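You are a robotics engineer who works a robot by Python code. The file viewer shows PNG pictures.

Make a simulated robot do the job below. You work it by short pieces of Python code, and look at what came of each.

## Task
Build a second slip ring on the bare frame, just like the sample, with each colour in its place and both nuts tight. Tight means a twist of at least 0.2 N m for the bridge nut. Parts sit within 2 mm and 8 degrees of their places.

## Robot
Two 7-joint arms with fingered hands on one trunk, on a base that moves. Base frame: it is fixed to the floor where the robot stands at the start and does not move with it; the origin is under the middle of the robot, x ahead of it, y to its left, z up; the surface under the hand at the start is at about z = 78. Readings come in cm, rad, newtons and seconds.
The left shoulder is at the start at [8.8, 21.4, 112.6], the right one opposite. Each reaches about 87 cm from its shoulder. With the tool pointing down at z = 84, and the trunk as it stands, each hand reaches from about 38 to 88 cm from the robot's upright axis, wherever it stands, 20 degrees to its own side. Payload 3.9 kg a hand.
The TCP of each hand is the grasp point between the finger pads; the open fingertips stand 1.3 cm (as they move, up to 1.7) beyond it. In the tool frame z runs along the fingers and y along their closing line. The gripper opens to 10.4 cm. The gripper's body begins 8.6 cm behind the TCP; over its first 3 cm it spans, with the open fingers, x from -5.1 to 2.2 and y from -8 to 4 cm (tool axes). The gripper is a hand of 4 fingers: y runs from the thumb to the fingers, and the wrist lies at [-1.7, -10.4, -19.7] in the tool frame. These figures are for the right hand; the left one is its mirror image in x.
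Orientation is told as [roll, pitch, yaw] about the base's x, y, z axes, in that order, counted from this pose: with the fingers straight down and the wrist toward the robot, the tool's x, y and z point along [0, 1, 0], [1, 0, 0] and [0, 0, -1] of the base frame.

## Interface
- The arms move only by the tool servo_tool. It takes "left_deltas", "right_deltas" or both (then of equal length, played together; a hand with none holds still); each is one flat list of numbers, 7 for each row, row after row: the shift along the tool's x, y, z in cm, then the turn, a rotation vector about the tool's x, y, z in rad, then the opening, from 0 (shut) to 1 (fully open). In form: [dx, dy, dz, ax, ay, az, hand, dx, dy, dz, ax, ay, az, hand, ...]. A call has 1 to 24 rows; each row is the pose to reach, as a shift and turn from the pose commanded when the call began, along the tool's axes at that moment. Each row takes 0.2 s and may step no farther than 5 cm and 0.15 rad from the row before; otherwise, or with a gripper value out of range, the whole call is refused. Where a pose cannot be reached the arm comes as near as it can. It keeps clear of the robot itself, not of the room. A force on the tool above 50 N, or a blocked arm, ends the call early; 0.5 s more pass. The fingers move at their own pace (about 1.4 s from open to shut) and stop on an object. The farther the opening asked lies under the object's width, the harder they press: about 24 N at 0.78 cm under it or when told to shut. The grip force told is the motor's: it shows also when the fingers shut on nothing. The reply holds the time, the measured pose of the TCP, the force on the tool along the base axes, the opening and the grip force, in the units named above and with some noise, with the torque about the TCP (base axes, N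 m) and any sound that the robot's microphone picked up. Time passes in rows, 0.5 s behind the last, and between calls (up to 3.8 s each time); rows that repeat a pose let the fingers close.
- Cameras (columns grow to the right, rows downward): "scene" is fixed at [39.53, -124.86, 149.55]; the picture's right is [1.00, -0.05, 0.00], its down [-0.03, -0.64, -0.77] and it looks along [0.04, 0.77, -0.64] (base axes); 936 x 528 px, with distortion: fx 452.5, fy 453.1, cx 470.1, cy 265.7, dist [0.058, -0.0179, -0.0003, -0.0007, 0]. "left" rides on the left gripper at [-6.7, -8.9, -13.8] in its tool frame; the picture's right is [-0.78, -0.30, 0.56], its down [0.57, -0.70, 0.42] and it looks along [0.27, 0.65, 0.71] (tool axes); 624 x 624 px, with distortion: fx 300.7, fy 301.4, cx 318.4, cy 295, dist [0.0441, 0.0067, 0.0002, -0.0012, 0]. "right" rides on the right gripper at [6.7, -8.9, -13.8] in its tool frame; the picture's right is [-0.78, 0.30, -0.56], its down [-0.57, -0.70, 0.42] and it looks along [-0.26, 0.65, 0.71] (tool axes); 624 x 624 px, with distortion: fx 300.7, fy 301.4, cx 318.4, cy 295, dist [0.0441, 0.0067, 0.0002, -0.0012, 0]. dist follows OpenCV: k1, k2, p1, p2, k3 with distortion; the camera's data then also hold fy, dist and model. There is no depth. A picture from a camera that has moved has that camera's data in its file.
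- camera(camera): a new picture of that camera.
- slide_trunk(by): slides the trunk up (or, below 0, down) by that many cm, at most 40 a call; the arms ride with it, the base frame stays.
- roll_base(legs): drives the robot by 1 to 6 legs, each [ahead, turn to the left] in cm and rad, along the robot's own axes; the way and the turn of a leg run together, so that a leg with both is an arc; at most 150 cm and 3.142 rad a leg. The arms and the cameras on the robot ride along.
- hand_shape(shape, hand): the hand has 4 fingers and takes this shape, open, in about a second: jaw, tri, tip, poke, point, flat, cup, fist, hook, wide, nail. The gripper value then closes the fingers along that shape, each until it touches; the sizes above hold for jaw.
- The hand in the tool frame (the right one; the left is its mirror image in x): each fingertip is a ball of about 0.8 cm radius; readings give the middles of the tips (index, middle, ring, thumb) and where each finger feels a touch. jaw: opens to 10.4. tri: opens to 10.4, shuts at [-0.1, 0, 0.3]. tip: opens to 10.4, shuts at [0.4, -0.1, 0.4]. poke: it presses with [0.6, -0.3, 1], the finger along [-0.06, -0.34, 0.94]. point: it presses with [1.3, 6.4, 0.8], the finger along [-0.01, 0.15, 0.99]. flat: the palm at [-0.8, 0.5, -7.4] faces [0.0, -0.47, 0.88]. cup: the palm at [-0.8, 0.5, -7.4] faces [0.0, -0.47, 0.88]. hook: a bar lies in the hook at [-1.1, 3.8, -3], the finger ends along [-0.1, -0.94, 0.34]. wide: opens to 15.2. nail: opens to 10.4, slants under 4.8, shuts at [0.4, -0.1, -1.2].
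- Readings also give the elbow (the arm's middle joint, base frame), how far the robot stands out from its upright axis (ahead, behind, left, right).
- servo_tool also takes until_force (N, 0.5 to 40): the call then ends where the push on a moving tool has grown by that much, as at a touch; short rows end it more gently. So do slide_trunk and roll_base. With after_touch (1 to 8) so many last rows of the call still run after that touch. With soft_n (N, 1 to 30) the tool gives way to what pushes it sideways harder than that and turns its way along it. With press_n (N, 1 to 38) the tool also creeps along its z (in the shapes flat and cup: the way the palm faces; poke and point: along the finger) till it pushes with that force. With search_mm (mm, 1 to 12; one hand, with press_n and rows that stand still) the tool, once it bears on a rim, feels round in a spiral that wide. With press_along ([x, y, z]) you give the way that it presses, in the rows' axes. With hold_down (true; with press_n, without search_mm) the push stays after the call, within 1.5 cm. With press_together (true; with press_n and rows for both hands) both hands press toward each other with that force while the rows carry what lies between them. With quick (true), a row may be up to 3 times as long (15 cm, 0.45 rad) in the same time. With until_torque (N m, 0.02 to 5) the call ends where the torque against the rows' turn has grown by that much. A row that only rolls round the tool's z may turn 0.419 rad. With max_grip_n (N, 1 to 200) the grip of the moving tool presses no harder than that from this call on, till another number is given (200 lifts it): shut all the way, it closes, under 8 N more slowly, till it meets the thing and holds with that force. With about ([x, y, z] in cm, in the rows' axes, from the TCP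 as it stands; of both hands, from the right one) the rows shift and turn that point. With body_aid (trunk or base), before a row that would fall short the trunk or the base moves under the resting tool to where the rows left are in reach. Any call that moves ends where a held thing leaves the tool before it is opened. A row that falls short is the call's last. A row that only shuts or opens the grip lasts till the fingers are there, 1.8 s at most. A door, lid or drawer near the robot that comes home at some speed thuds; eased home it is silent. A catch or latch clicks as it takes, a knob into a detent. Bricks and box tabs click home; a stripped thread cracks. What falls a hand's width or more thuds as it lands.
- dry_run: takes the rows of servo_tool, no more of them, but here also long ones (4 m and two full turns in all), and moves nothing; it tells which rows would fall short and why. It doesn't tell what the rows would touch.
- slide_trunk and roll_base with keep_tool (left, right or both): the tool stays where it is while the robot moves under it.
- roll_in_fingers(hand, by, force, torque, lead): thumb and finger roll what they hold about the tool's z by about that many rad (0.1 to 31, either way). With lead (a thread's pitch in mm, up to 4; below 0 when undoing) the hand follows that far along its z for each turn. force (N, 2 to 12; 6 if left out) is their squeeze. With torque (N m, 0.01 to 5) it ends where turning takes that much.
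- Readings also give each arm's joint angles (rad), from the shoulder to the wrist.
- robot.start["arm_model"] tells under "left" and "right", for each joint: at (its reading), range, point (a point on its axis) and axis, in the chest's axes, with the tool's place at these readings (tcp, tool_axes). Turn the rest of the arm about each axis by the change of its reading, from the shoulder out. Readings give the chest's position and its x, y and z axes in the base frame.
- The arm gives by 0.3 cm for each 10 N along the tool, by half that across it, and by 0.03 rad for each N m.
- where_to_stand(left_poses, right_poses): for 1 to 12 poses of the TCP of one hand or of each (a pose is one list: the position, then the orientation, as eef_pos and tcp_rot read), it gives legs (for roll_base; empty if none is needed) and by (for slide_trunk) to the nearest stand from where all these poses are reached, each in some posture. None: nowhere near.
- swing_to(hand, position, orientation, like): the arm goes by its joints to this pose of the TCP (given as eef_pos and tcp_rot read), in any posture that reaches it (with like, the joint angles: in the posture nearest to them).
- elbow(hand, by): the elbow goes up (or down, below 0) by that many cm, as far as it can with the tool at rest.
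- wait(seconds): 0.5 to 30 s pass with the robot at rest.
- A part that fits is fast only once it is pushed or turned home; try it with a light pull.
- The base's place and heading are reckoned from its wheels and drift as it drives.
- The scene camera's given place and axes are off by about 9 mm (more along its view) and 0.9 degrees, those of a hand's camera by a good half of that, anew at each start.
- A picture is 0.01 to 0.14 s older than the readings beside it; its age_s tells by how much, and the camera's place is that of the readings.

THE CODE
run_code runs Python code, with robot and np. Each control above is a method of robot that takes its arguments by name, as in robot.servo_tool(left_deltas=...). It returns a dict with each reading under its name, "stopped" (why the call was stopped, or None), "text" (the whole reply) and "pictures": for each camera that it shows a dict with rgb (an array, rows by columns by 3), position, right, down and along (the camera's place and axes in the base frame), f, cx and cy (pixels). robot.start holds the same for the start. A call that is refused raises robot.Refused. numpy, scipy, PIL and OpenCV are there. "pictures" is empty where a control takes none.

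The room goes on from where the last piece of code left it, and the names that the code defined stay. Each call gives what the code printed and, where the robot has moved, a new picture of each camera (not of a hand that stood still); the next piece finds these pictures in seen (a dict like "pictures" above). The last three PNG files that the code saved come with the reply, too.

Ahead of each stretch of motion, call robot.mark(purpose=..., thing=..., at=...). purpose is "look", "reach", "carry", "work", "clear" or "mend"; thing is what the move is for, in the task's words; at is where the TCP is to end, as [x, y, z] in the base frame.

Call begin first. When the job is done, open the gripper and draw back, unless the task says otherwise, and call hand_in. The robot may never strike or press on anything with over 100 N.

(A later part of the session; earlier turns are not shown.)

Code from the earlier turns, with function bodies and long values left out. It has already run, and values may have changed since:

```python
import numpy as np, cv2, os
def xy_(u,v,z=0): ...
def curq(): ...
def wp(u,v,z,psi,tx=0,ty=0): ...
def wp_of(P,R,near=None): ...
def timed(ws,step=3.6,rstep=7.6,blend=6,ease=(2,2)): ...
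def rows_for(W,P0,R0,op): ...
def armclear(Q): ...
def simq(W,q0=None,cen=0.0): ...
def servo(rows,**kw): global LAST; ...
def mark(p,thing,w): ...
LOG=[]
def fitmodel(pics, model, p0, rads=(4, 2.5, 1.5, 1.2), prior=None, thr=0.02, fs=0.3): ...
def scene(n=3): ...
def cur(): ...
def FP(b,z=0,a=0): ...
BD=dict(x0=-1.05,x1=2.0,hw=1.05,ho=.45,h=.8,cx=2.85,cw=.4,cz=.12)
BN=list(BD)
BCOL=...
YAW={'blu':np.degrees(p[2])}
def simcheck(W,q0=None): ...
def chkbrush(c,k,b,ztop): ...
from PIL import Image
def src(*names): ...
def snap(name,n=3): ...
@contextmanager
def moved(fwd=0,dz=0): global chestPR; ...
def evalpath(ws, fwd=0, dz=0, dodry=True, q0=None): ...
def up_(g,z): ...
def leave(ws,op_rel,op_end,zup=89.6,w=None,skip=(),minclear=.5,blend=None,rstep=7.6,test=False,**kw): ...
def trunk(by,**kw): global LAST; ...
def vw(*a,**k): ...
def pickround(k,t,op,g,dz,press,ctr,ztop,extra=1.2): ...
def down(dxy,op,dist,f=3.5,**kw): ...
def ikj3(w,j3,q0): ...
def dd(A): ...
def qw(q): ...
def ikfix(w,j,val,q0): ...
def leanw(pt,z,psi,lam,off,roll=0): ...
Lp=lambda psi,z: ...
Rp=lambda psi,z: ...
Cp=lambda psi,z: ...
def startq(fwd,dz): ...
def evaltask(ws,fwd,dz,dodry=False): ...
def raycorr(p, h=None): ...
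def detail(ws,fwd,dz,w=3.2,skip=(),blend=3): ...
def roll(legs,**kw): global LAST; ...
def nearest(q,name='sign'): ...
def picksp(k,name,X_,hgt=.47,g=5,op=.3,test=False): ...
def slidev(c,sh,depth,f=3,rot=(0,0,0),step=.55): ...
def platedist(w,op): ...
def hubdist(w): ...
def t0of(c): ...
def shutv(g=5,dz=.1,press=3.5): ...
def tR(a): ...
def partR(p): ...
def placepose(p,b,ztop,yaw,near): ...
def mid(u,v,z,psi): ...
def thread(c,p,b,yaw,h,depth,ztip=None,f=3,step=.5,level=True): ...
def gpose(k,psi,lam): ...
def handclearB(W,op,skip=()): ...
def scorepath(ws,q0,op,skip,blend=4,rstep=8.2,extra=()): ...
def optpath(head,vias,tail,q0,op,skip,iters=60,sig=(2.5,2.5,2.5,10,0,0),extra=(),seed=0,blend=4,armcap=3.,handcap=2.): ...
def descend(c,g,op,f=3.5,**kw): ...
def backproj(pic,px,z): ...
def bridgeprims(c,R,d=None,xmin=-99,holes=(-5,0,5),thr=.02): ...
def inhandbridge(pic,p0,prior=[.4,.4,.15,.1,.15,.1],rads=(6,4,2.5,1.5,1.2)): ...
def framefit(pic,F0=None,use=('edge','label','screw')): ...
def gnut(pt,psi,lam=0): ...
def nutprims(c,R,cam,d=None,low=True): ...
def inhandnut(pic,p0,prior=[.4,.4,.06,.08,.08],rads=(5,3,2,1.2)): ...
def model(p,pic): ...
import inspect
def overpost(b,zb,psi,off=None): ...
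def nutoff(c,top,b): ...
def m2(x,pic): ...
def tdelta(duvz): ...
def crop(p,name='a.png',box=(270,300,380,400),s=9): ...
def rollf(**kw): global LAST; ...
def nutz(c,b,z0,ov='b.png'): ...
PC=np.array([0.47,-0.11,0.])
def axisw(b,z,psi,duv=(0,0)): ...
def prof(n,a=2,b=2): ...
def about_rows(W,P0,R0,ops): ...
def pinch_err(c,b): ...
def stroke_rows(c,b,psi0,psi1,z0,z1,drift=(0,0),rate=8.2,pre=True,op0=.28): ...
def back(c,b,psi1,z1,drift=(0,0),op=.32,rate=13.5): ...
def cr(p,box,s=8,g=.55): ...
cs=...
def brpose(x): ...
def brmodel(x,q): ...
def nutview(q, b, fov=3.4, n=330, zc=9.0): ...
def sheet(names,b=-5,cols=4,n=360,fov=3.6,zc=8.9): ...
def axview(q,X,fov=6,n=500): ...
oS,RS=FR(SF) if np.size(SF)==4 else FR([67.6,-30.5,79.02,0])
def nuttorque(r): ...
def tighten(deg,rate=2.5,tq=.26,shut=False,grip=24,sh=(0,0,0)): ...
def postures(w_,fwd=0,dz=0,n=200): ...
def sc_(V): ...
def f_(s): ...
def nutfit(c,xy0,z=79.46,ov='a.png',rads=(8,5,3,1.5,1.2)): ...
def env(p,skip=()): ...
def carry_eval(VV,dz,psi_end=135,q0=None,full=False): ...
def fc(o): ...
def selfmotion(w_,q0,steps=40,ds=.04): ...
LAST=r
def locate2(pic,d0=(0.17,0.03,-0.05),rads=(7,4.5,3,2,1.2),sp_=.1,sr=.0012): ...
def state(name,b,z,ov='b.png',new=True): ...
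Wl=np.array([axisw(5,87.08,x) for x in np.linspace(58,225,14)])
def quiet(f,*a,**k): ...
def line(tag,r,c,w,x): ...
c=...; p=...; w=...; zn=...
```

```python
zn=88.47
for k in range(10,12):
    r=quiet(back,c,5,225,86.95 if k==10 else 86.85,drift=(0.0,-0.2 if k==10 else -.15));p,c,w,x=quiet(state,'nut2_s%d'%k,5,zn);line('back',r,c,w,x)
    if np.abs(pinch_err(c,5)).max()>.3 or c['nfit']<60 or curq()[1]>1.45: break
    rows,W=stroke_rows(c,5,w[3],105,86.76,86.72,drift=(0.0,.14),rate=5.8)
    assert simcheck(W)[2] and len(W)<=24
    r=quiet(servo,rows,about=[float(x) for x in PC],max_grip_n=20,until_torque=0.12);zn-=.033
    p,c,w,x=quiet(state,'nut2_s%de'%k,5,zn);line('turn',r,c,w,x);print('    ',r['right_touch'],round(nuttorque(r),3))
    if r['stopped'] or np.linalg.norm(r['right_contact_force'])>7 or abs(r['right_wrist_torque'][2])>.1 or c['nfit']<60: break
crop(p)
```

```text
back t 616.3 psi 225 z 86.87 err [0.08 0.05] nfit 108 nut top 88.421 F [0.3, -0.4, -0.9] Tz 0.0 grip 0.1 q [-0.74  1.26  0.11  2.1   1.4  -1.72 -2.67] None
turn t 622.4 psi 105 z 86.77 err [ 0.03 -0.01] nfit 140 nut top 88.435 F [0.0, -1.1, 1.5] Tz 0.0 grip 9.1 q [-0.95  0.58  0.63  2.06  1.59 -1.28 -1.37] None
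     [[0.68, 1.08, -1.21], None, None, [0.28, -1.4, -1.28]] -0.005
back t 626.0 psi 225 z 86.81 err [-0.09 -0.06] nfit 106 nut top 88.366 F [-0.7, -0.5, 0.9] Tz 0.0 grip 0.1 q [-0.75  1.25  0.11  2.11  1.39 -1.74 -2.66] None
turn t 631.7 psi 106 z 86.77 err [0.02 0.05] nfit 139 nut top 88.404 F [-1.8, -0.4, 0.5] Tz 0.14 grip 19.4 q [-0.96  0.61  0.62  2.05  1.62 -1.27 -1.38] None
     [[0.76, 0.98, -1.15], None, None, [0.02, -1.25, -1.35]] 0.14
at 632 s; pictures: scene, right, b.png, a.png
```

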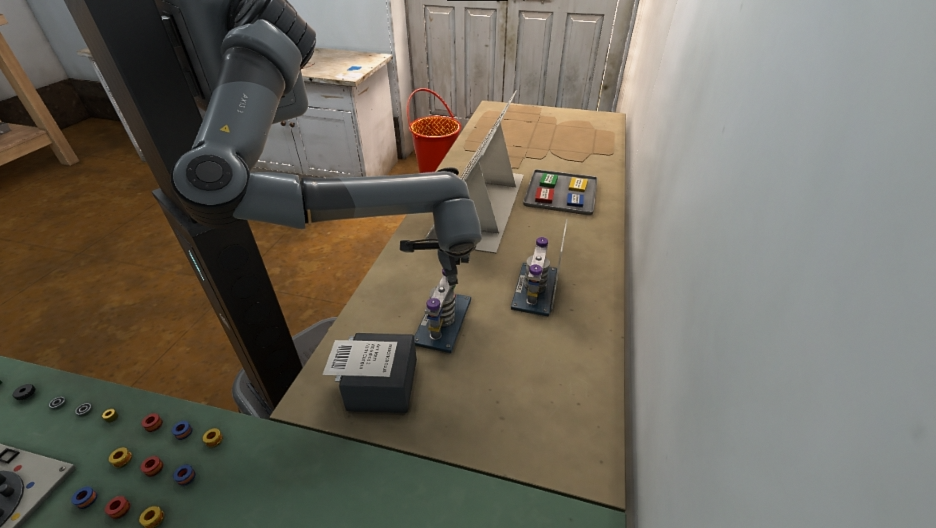

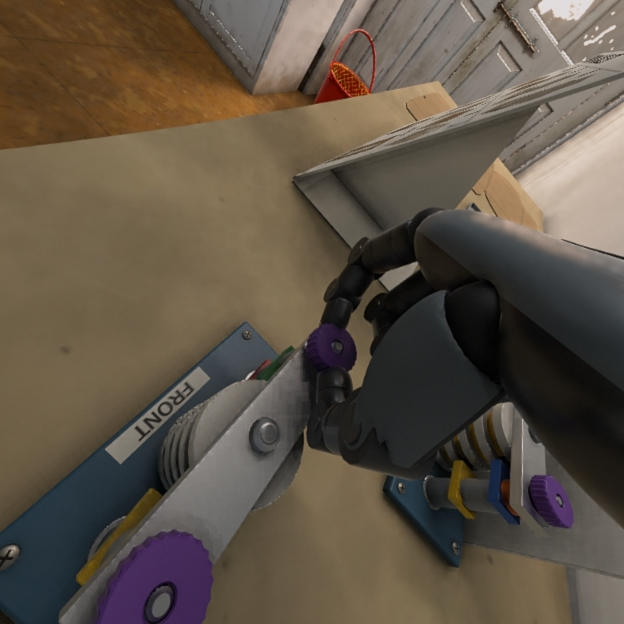

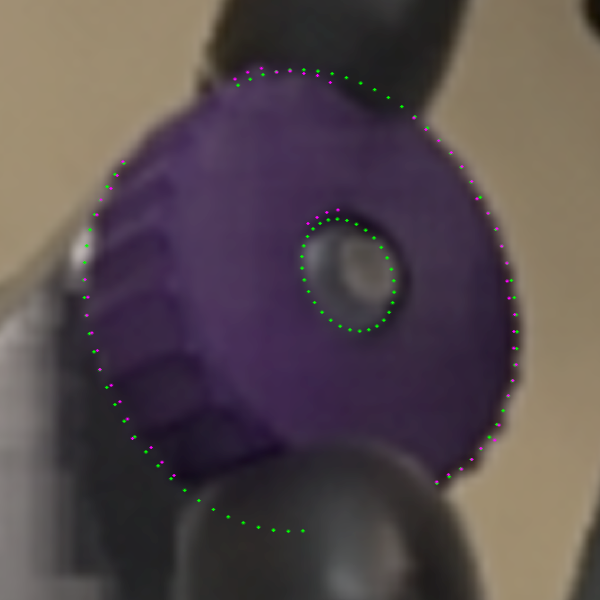

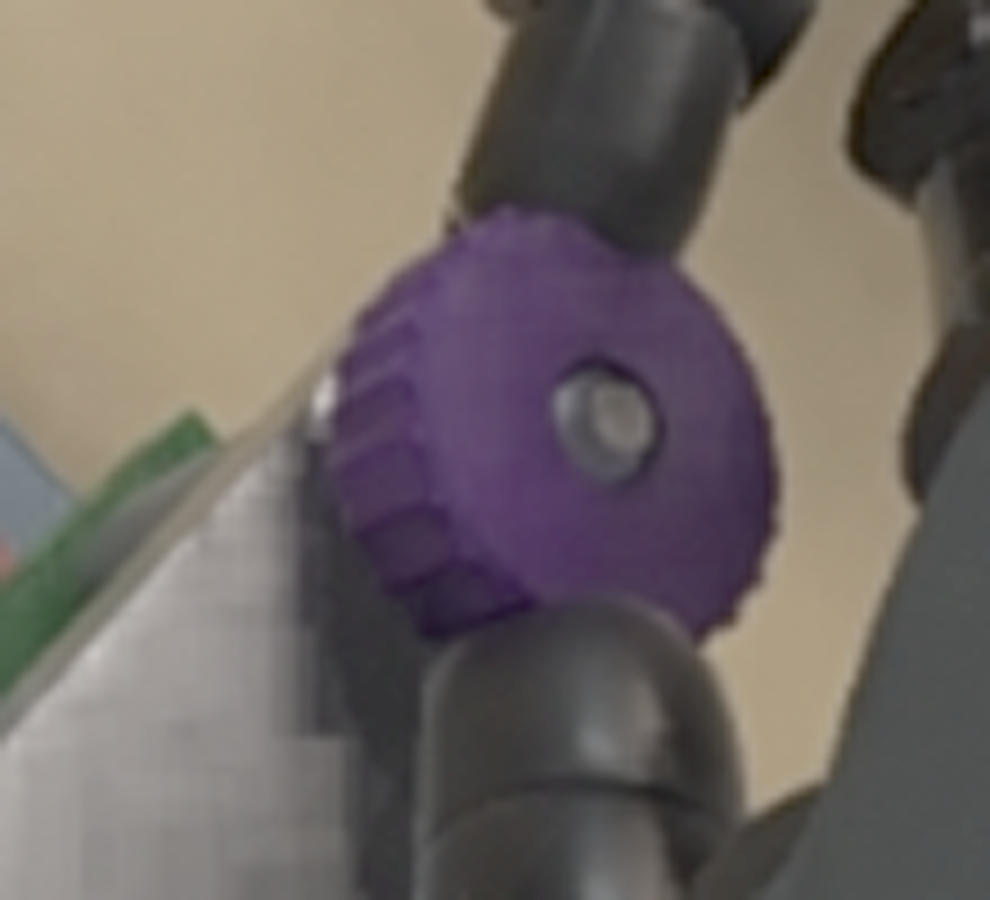

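```python
r=quiet(back,c,5,188,86.80,drift=(0.0,-0.1));p,c,w,x=quiet(state,'nut2_s12',5,88.4);line('back',r,c,w,x)
e=pinch_err(c,5);assert np.abs(e).max()<.25 and c['nfit']>50
r=tighten(48,rate=2.6,tq=.29,shut=True,sh=(-e[0],-e[1],86.72-w[2]))
p,c,w,x=quiet(state,'nut2_t1',5,88.4);line('tight',r,c,w,x);crop(p)
```

```text
back t 634.8 psi 187 z 86.83 err [0.07 0.03] nfit 83 nut top 88.359 F [-0.3, 1.1, 0.2] Tz 0.03 grip 0.1 q [-0.75  1.04  0.32  1.98  1.57 -1.74 -2.28] None
t 640.7 wp [ 50.09 -39.74  86.61 140.32   0.06  -0.11] F [-3.9, 0.6, 0.2] T [0.02, -0.04, 0.25] open 1.72 grip 24.2 stopped None
   q [-0.855, 0.808, 0.531, 1.948, 1.676, -1.527, -1.791] elbow [ 30. -61. 117.] chestz 128.99 tips [[0.88, 1.41, -1.23], [-1.02, -0.29, -5.68], [-2.99, -0.45, -6.38], [-0.17, -1.79, -1.43]]
   extra {'right_touch': [[0.7, 1.0, -1.16], None, None, [0.0, -1.29, -1.44]], "right joints allow a turn about the tool's z of": [1.92, -2.443]}
   torque about the nut 0.266
tight t 640.7 psi 140 z 86.64 err [-0.01 -0.06] nfit 126 nut top 88.324 F [-3.9, 0.6, 0.2] Tz 0.25 grip 24.2 q [-0.86  0.81  0.53  1.95  1.68 -1.53 -1.79] None
at 641 s; pictures: scene, right, b.png, a.png
```

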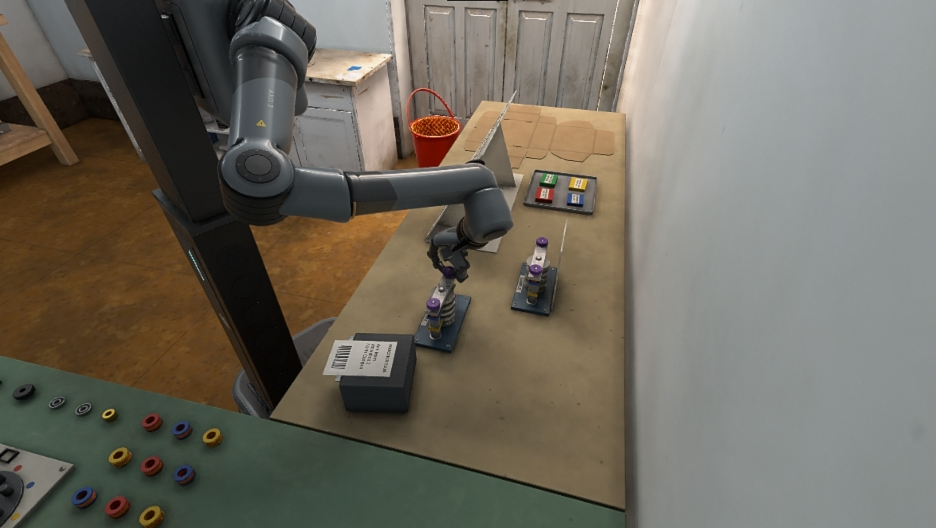

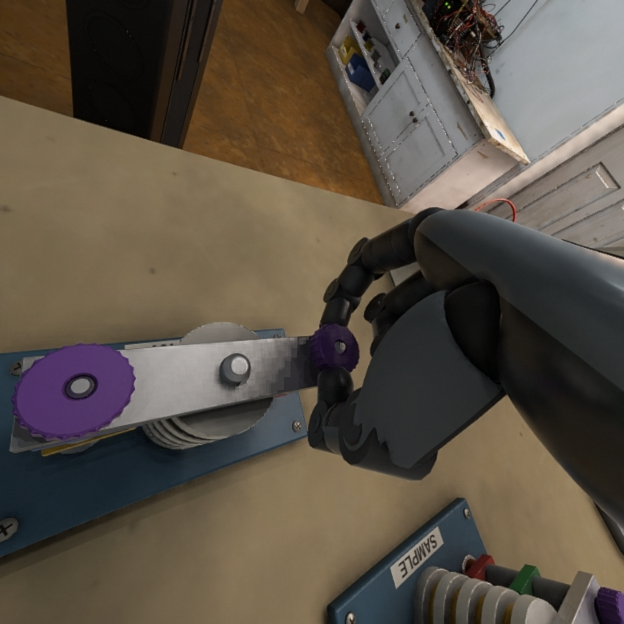

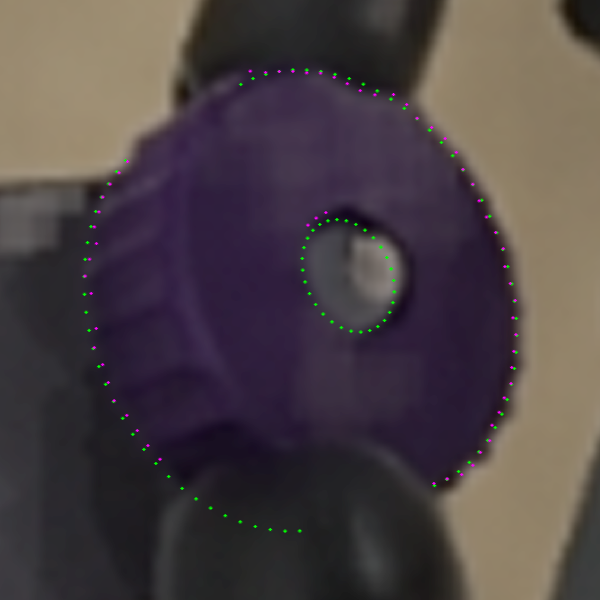

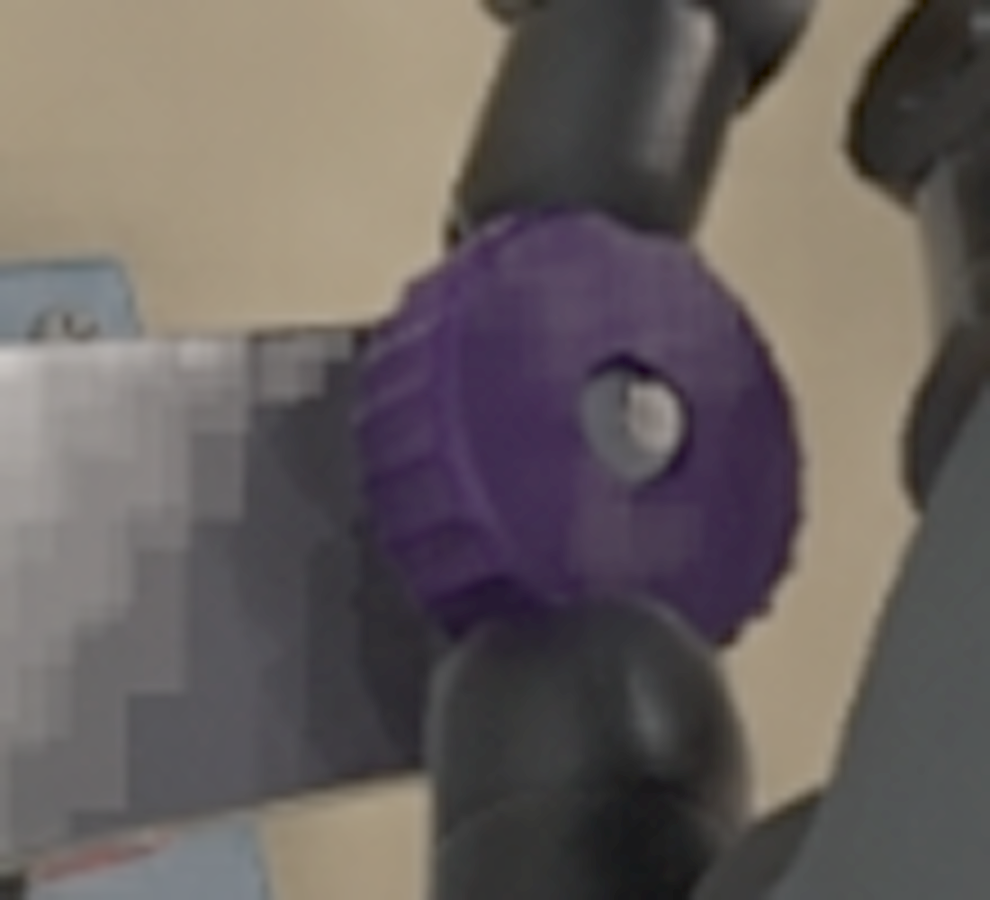

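```python
r=tighten(10,rate=2.0,tq=.14,sh=(-.05,0,0.02))
p,c,w,x=quiet(state,'nut2_t2',5,88.38);line('tight',r,c,w,x);crop(p)
print([ (l['time'],k,v) for l in LOG[-80:] for k,v in l.items() if 'sound' in k.lower() or 'heard' in k.lower()],[l['time'] for l in LOG if 'sound' in l.get('text','').lower() or 'crack' in l.get('text','').lower()])
```

```text
t 642.0 wp [ 50.14 -39.77  86.61 130.23  -0.11  -0.17] F [-0.8, -0.3, 0.3] T [0.03, 0.03, 0.33] open 1.72 grip 24.0 stopped None
   q [-0.883, 0.749, 0.565, 1.97, 1.67, -1.461, -1.681] elbow [ 28. -62. 117.] chestz 128.99 tips [[0.88, 1.41, -1.23], [-1.02, -0.29, -5.68], [-2.99, -0.45, -6.38], [-0.17, -1.79, -1.43]]
   extra {'right_touch': [[0.61, 1.0, -1.2], None, None, [0.1, -1.28, -1.42]], "right joints allow a turn about the tool's z of": [1.745, -2.618]}
   torque about the nut 0.331
tight t 642.0 psi 130 z 86.67 err [-0.03 -0.05] nfit 166 nut top 88.37 F [-0.8, -0.3, 0.3] Tz 0.33 grip 24.0 q [-0.88  0.75  0.56  1.97  1.67 -1.46 -1.68] None
[] []
at 642 s; pictures: scene, right, b.png, a.png
```

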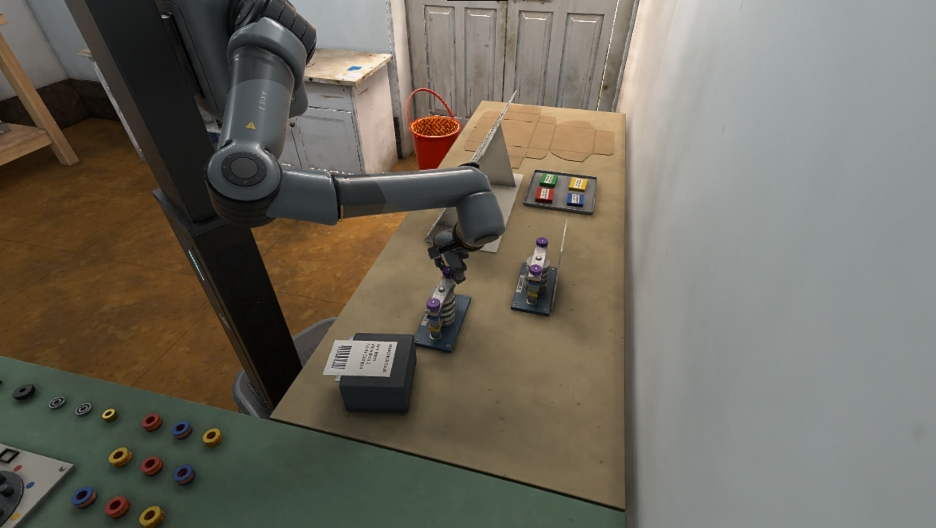

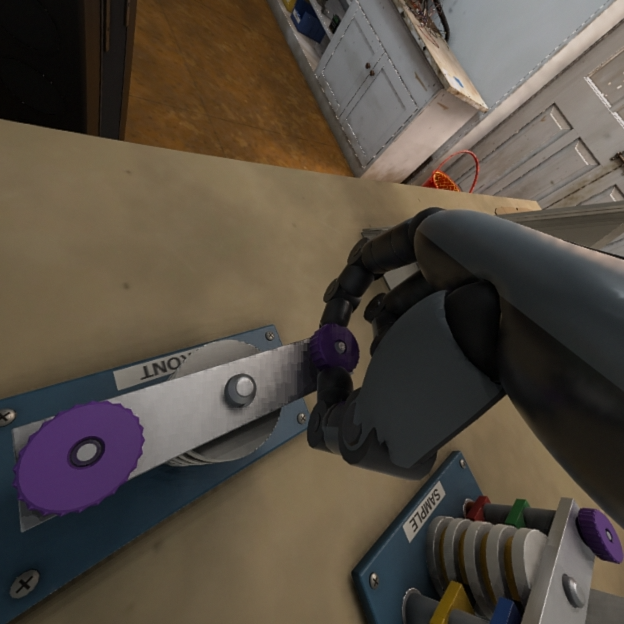

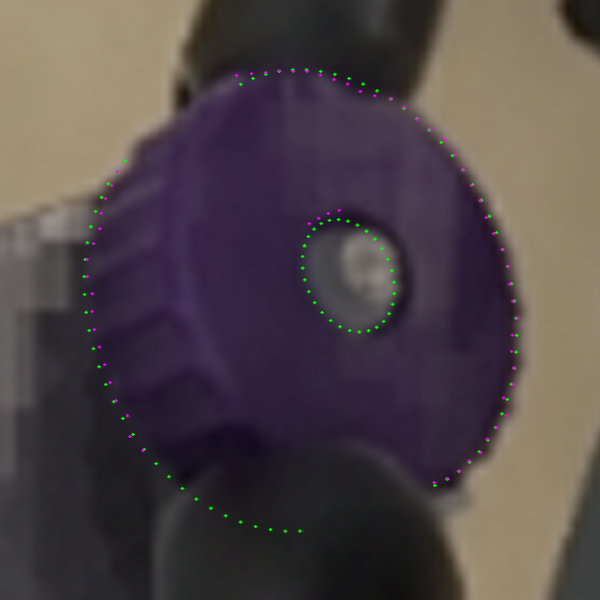

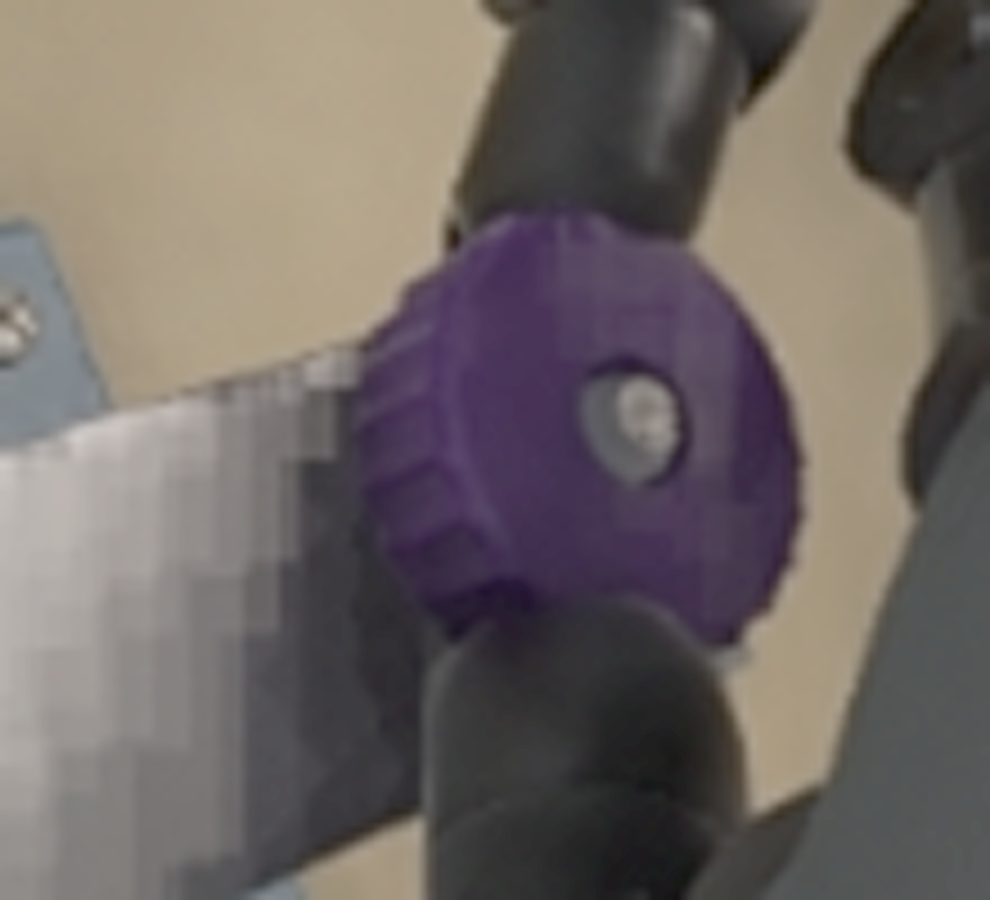

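```python
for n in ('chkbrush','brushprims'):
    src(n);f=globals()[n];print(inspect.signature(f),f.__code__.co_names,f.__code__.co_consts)
print(BD,BN,BCOL if not callable(BCOL) else '',YAW)
for names in (('nut2_s9e','nut2_s10'),('nut2_s11','nut2_s11e'),('nut2_t1','nut2_t2','nut2_s12')):
    pcs=[cs[n] for n in names]
    x,inf=fitmodel(pcs,brmodel,np.array([0,0.03,8.08,-.031,0.]),rads=(3,2,1.2,1.2),prior=np.array([.05,.05,.2,.05,.02]))
    print(names,x[:3].round(3),np.degrees(x[3:]).round(2),inf['n'],inf['of'],round(inf['rms'],2))
Image.fromarray(np.hstack([axview(cs['nut2_s9e'],xy_(*FP(0,4.5)),19,800),axview(cs['nut2_s11'],xy_(*FP(0,4.5)),19,800)])).save('a.png')
```

```text
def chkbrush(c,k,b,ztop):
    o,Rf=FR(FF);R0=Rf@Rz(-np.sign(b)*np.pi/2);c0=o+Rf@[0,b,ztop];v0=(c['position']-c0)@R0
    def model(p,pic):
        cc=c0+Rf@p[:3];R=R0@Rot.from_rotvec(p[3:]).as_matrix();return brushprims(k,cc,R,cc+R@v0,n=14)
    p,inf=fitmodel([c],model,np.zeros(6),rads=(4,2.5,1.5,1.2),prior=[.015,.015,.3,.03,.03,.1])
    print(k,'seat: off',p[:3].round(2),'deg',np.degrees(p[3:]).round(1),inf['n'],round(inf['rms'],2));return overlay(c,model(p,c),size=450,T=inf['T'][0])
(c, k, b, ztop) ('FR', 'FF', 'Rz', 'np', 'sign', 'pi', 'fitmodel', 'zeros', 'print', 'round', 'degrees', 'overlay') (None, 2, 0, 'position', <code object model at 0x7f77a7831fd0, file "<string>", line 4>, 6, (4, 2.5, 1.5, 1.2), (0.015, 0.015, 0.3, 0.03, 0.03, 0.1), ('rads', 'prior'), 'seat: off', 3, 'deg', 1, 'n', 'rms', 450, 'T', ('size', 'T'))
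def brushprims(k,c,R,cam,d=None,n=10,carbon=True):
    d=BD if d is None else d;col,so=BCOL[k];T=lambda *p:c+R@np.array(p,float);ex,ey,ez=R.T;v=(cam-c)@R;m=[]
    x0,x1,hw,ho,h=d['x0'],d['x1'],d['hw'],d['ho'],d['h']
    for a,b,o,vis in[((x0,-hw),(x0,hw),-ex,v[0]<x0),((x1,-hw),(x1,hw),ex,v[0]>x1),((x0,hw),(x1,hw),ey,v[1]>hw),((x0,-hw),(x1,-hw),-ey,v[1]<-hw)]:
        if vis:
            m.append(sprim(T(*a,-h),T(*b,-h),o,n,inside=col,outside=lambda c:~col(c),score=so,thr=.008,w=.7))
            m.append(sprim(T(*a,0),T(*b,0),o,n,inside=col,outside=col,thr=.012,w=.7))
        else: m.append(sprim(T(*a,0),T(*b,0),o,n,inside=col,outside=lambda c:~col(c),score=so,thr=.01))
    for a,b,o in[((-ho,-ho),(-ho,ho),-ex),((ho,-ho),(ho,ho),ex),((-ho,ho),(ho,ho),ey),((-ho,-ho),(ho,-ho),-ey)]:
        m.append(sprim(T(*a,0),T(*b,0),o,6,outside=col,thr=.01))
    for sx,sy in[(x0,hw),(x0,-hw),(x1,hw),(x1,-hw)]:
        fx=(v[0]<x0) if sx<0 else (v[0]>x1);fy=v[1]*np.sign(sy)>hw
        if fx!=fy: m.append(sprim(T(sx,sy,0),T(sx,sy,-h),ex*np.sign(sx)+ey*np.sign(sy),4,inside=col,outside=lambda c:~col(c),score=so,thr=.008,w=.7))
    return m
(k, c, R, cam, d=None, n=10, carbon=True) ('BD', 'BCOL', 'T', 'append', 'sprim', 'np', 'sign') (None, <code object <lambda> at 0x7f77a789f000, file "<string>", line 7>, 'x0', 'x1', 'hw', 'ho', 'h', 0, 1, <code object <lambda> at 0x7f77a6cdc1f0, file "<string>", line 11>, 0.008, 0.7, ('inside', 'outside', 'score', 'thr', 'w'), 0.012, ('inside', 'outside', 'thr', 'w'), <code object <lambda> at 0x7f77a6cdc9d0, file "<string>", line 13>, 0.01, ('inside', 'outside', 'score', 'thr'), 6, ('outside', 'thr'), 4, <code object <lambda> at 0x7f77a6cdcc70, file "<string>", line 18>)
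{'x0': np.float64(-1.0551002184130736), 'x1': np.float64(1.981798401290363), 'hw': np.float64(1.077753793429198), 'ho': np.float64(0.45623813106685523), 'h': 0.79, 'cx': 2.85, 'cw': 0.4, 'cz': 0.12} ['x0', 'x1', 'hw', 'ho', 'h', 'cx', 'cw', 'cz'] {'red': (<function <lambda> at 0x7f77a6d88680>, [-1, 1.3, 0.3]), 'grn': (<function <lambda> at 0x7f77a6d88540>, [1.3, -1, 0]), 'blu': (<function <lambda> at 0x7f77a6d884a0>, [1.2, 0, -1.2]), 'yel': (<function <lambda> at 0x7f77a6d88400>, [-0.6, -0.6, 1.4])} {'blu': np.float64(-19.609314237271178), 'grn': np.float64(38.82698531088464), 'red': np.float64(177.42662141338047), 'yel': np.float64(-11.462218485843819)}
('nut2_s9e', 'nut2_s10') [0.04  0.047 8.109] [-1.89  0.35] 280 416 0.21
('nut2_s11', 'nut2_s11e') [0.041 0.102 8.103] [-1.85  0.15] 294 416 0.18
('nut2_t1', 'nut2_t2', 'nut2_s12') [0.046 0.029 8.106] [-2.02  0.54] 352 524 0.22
at 642 s; pictures: a.png
```

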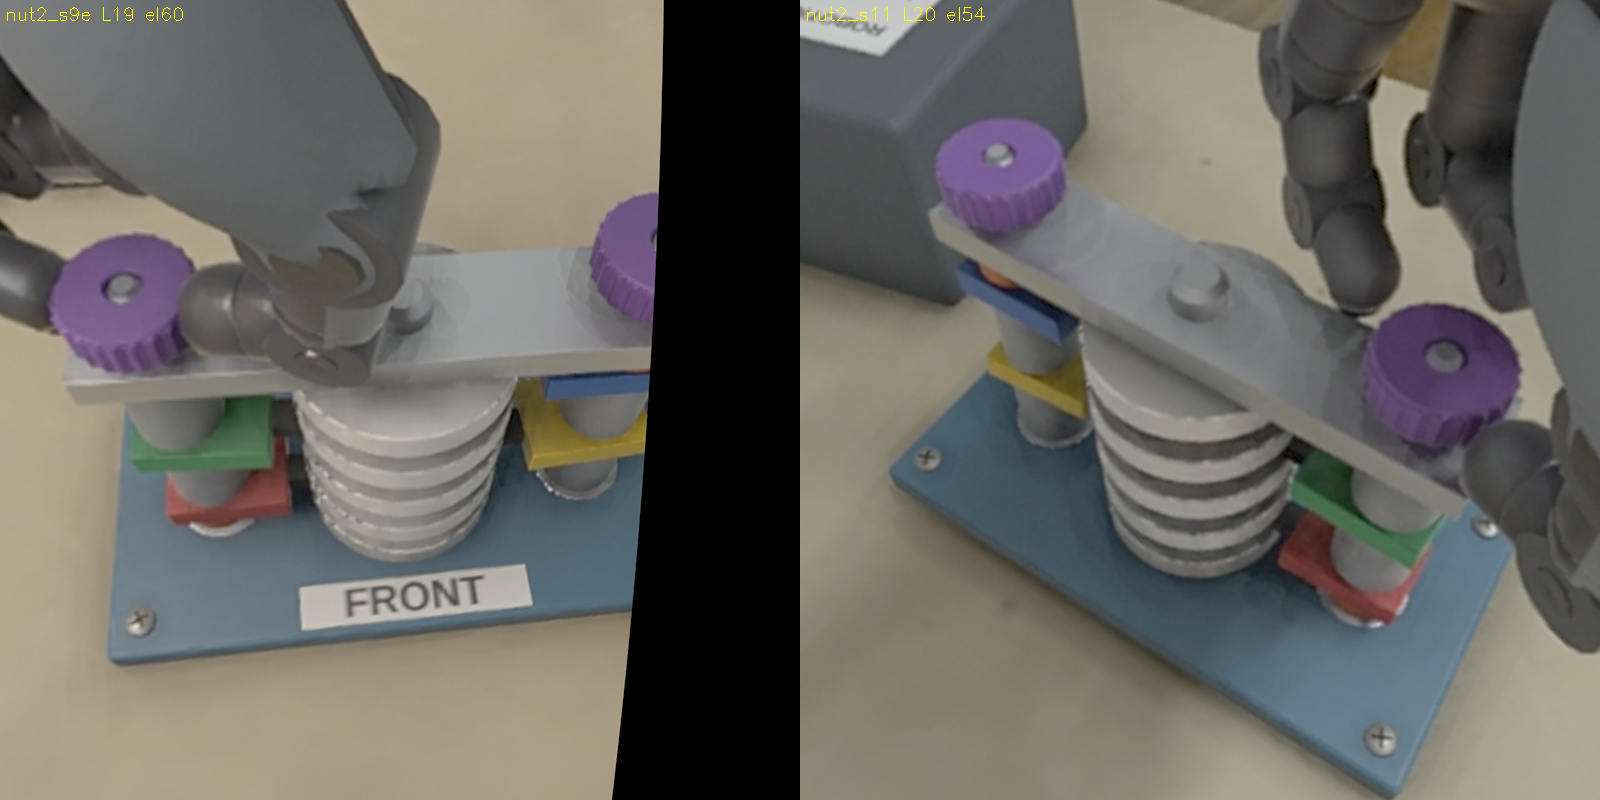

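```python
ims=[]
for n in ('nut2_s9e','nut2_s12','nut2_s11'):
    row=[];print(n)
    for k,b,z in (('red',5,1.69),('yel',-5,3.29),('grn',5,4.89),('blu',-5,6.49)):
        try: row.append(cv2.resize(chkbrush(cs[n],k,b,z),(390,390)))
        except Exception as e: print(k,'n/a',e);row.append(np.zeros((390,390,3),np.uint8))
    ims.append(np.hstack(row))
Image.fromarray(np.vstack(ims)).save('a.png')
```

```text
nut2_s9e
red seat: off [-0.02  0.05 -0.04] deg [0.7 3.2 0.3] 50 0.24
yel seat: off [-0.   -0.   -0.13] deg [1.2 0.1 2.5] 34 0.13
grn seat: off [-0.01  0.06 -0.11] deg [ 2.2  3.7 -2.8] 50 0.21
blu seat: off [ 0.   -0.    0.01] deg [-0.2 -0.1 -1. ] 25 0.07
nut2_s12
red seat: off [0.01 0.03 0.08] deg [-0.5  4.5 -0.3] 44 0.24
yel seat: off [ 0.01 -0.02  0.07] deg [0.  1.3 3.7] 32 0.15
grn seat: off [0.01 0.02 0.13] deg [-0.6  0.5 -2.8] 38 0.16
blu seat: off [ 0.02 -0.03 -0.01] deg [ 0.1  1.2 -0.6] 26 0.21
nut2_s11
red seat: off [-0.    0.03  0.01] deg [ 0.   3.4 -1. ] 50 0.26
yel seat: off [-0.    0.    0.07] deg [ 0.9 -0.3  2.8] 30 0.08
grn seat: off [-0.    0.03  0.02] deg [-1.8  0.3 -4. ] 46 0.18
blu seat: off [ 0.02 -0.02  0.02] deg [-0.6 -0.3 -1.2] 29 0.17
at 642 s; pictures: a.png
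```

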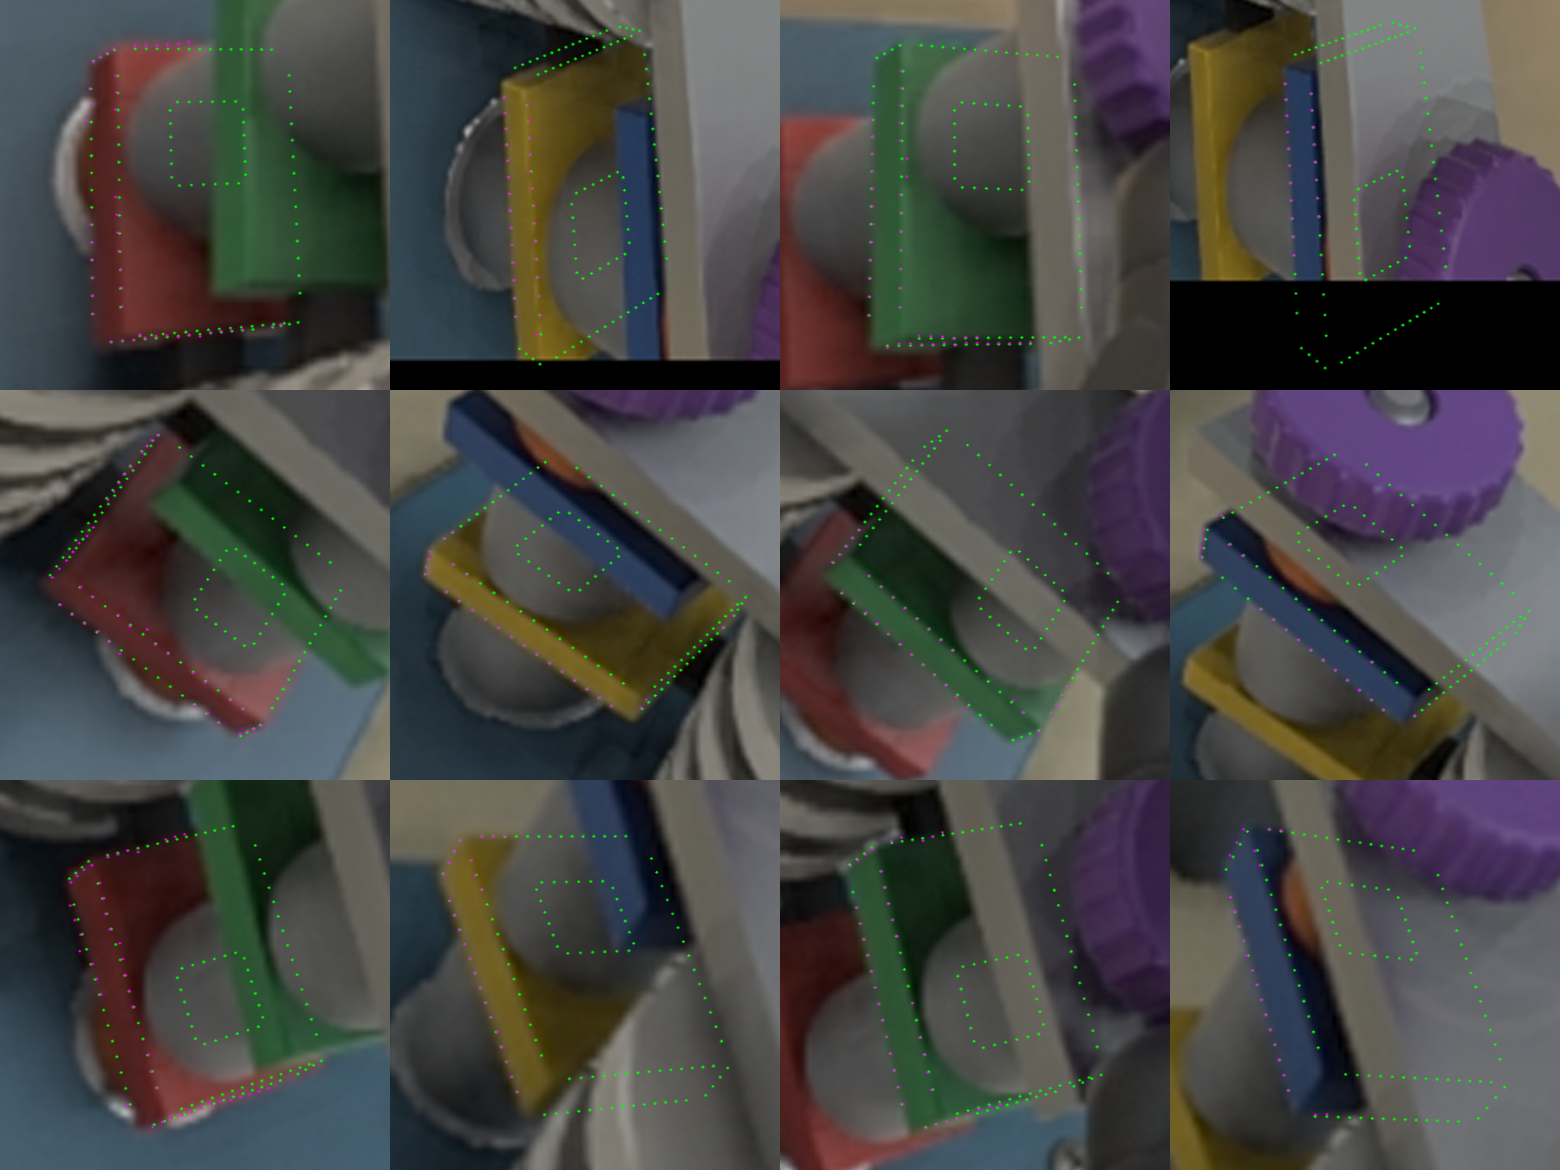

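```python
P0,R0=cur();w0=wp_of(P0,R0,130)
fin=wp(43,-55,101,80)
path=[up_(w0,89.3),up_(w0,93),fin]
W=timed(path,step=3.0,rstep=7.5,blend=[3.0],ease=(1,3));W=np.vstack([w0,up_(w0,87.6),up_(w0,89.3),W])
ops=np.r_[[.335]*4,[1.0]*(len(W)-4)]
rows=rows_for(W,P0,R0,ops);rows[:6]=[0.]*6
t=robot.dry_run(right_deltas=rows)['text'].split('\n')[0];ac=simcheck(W);hc,hn=handclearB(W[3:],10.4,());print(len(W),t,ac,hc.round(1),armclear(simq(W,None,.045)[0])[2].min())
assert t.startswith('every') and ac[0]>3 and ac[2] and hc.min()>1
mark('clear','finished slip ring',fin)
r=servo(rows)
p=snap('final',5);c=locate2(p);cs['final']=c
Image.fromarray(np.hstack([axview(c,xy_(*FP(0,4.5)),20,800),axview(c,oS+RS@np.array([0,0,4.5]),20,800)])).save('a.png')
s=scene(6);Image.fromarray(cr(s,(400,225,570,355),8,.7)).save('b.png')
```

```text
13 every row is in reach (14.4, 'nutR', True, array([-1.12,  0.1 ,  1.27,  2.27,  1.78, -1.65, -1.24])) [ 3.4  5.1  5.3  6.2  7.8  9.9 11.7 12.2 12.6 12.8] 4.065261216590514
t 645.9 wp [ 43.08 -54.95 100.9   79.24  -0.11  -0.52] F [-0.6, -0.4, -0.6] T [0.03, 0.0, 0.03] open 10.19 grip 0.1 stopped None
   q [-1.063, 0.058, 1.311, 2.29, 1.747, -1.7, -1.23] elbow [  8. -58. 115.] chestz 129.01 tips [[1.23, 5.58, 0.44], [-1.14, -0.42, -4.58], [-2.98, -0.6, -5.39], [-0.04, -5.99, 0.12]]
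   extra {"right joints allow a turn about the tool's z of": [0.349, -1.047]}
locate final [ 0.17 -0.03  0.08] [-0.0001  0.0003  0.0001] 157 0.23
at 646 s; pictures: scene, right, a.png, b.png
```

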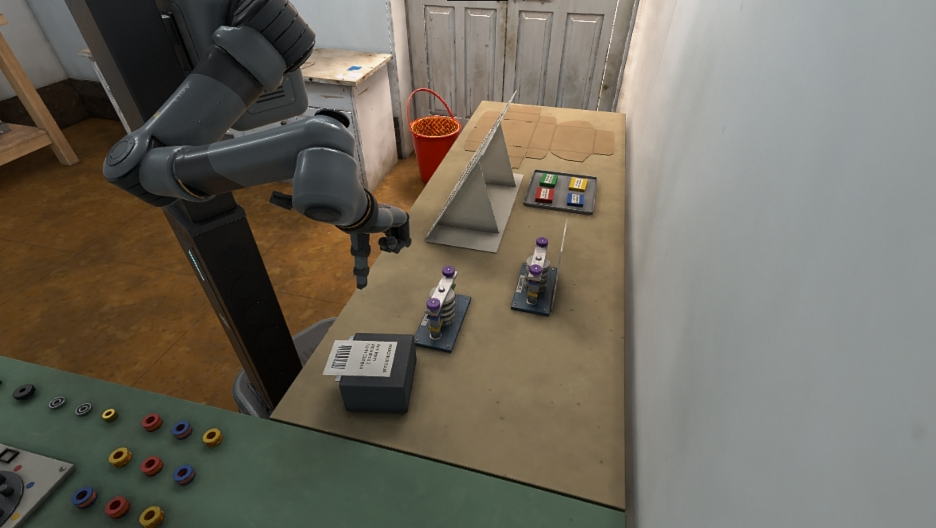

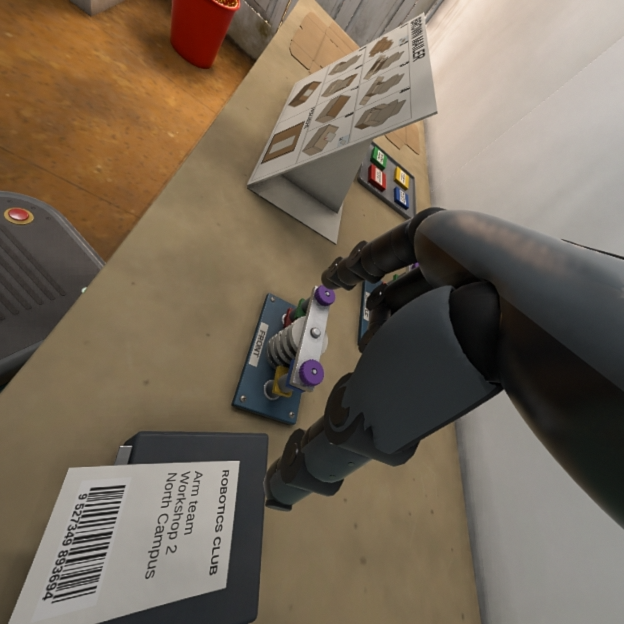

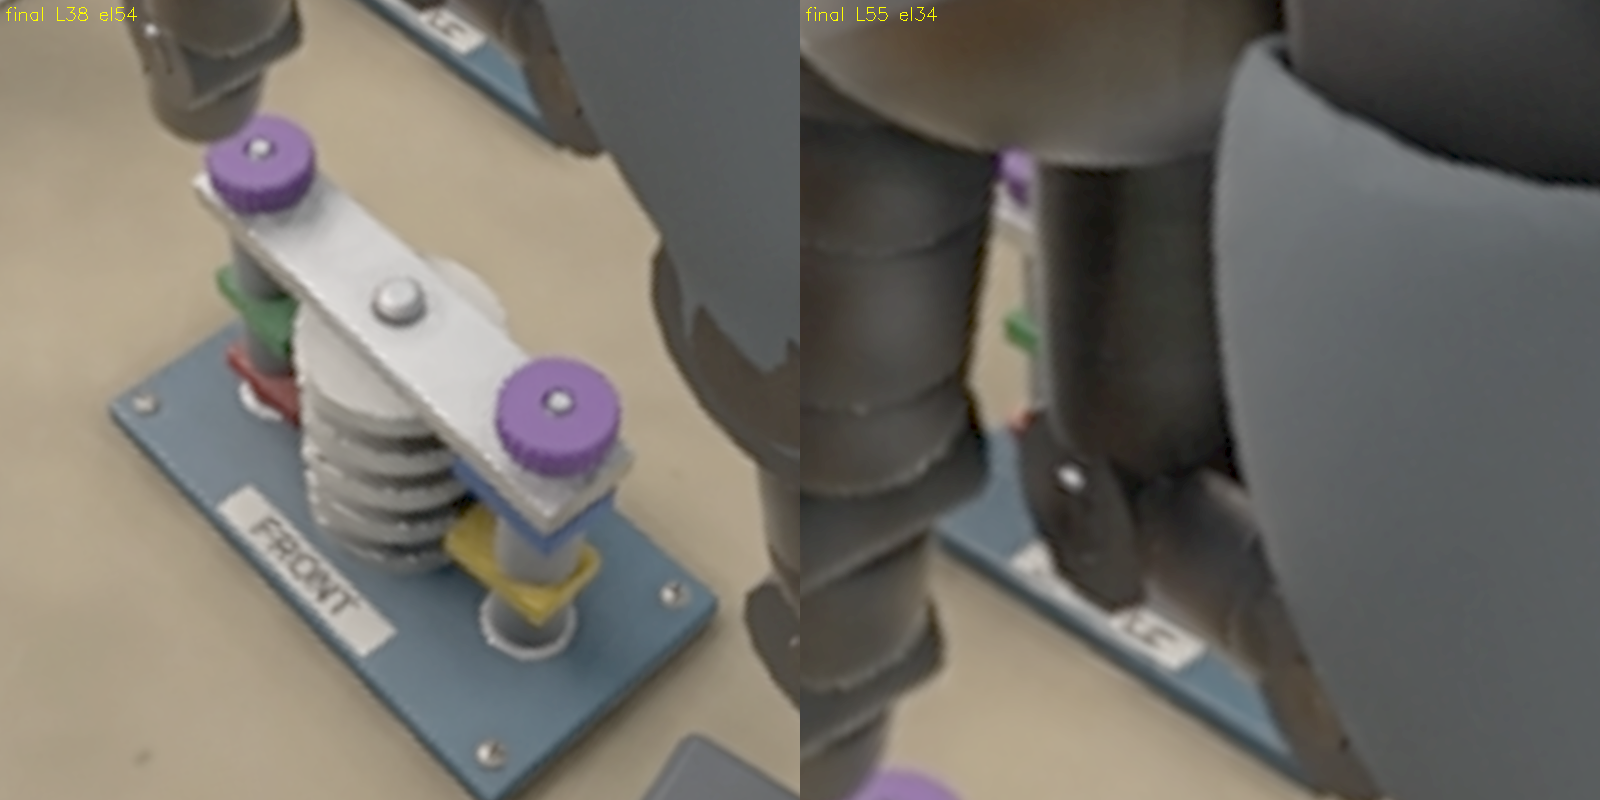

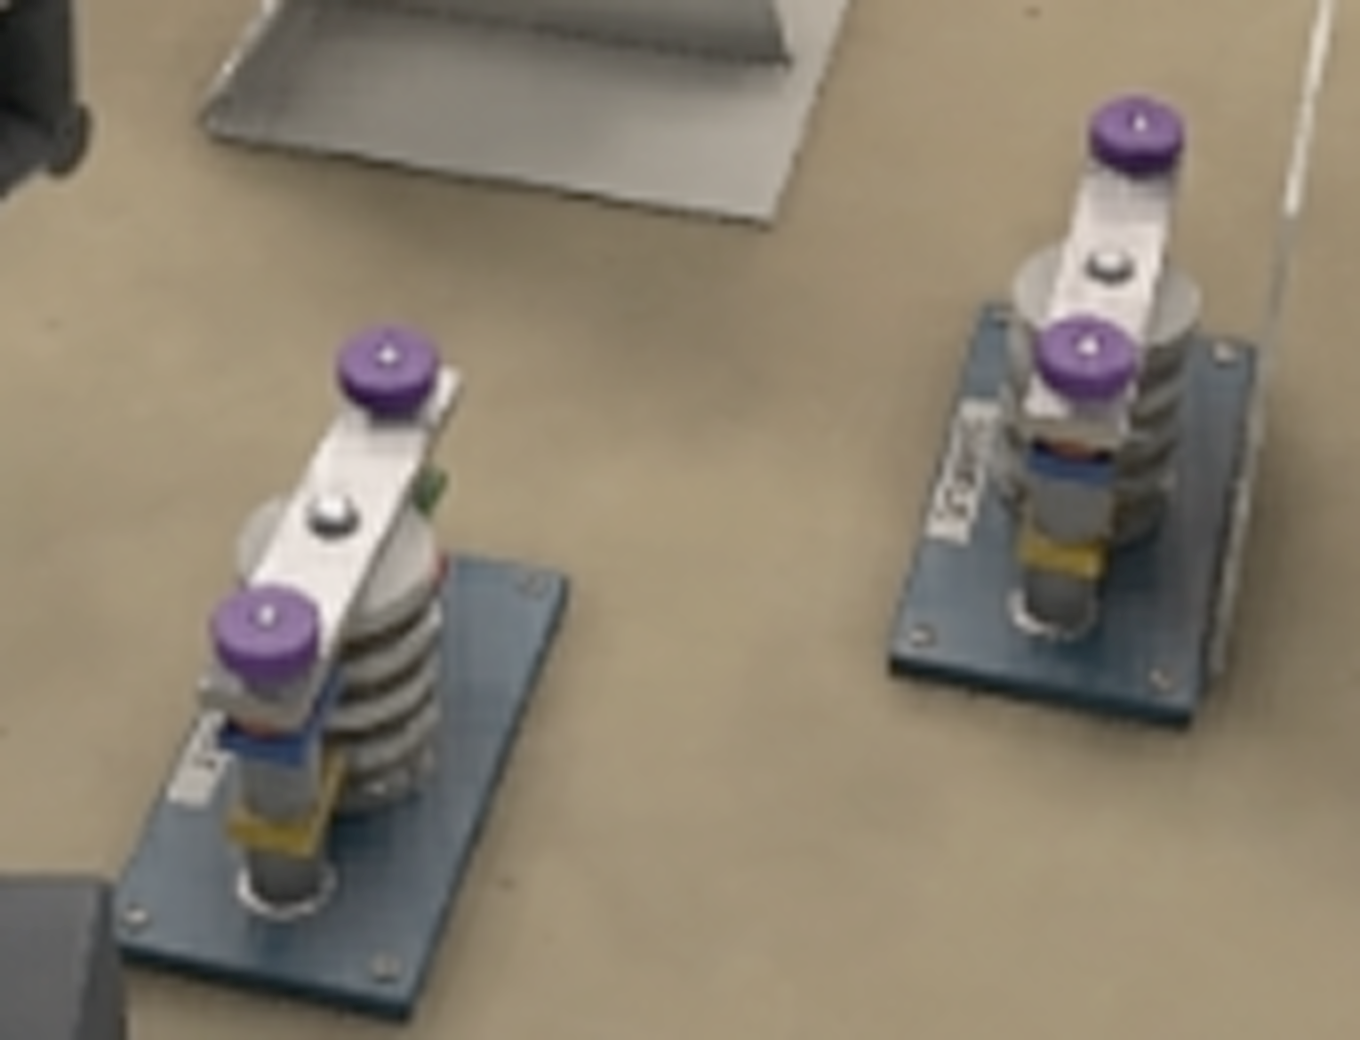

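```python
for b in (-5,5): nutz(c,b,88.4,'c.png')
x,inf=fitmodel([c],brmodel,np.array([0,0.03,8.08,-.031,0.]),rads=(2,1.2,1.2),prior=np.array([.05,.05,.2,.05,.02]));print('bridge',x[:3].round(2),np.degrees(x[3:]).round(1),inf['n'])
for k,b,z in (('red',5,1.69),('yel',-5,3.29),('grn',5,4.89),('blu',-5,6.49)):
    try: chkbrush(c,k,b,z)
    except Exception as e: print(k,e)
s0=robot.start['pictures']['scene']['rgb']
box=(slice(80,528),slice(230,660))
Image.fromarray(cv2.resize(np.hstack([s0[box],s['rgb'][box]]),None,fx=2,fy=2,interpolation=cv2.INTER_CUBIC)).save('a.png')
print(LAST['left_opening'], LAST['right_opening'], LAST.get('right_touch'), LAST['right_contact_force'])
```

```text
nut top [ 0.029  0.012 88.406] 96 100 0.26
nut top [-0.014  0.016 88.416] 72 100 0.27
bridge [0.08 0.02 7.97] [-2.8 -2.1] 192
red seat: off [-0.    0.   -0.14] deg [0.8 0.1 0.8] 28 0.18
yel seat: off [ 0.   -0.01 -0.05] deg [0.6 0.9 1.5] 49 0.17
grn seat: off [-0.01  0.   -0.04] deg [-0.5  0.7 -5.3] 30 0.19
blu seat: off [ 0.01 -0.01 -0.09] deg [-1.   1.2 -1.2] 32 0.15
10.36 10.19 None [-0.6, -0.4, -0.6]
at 646 s; pictures: c.png, a.png
```

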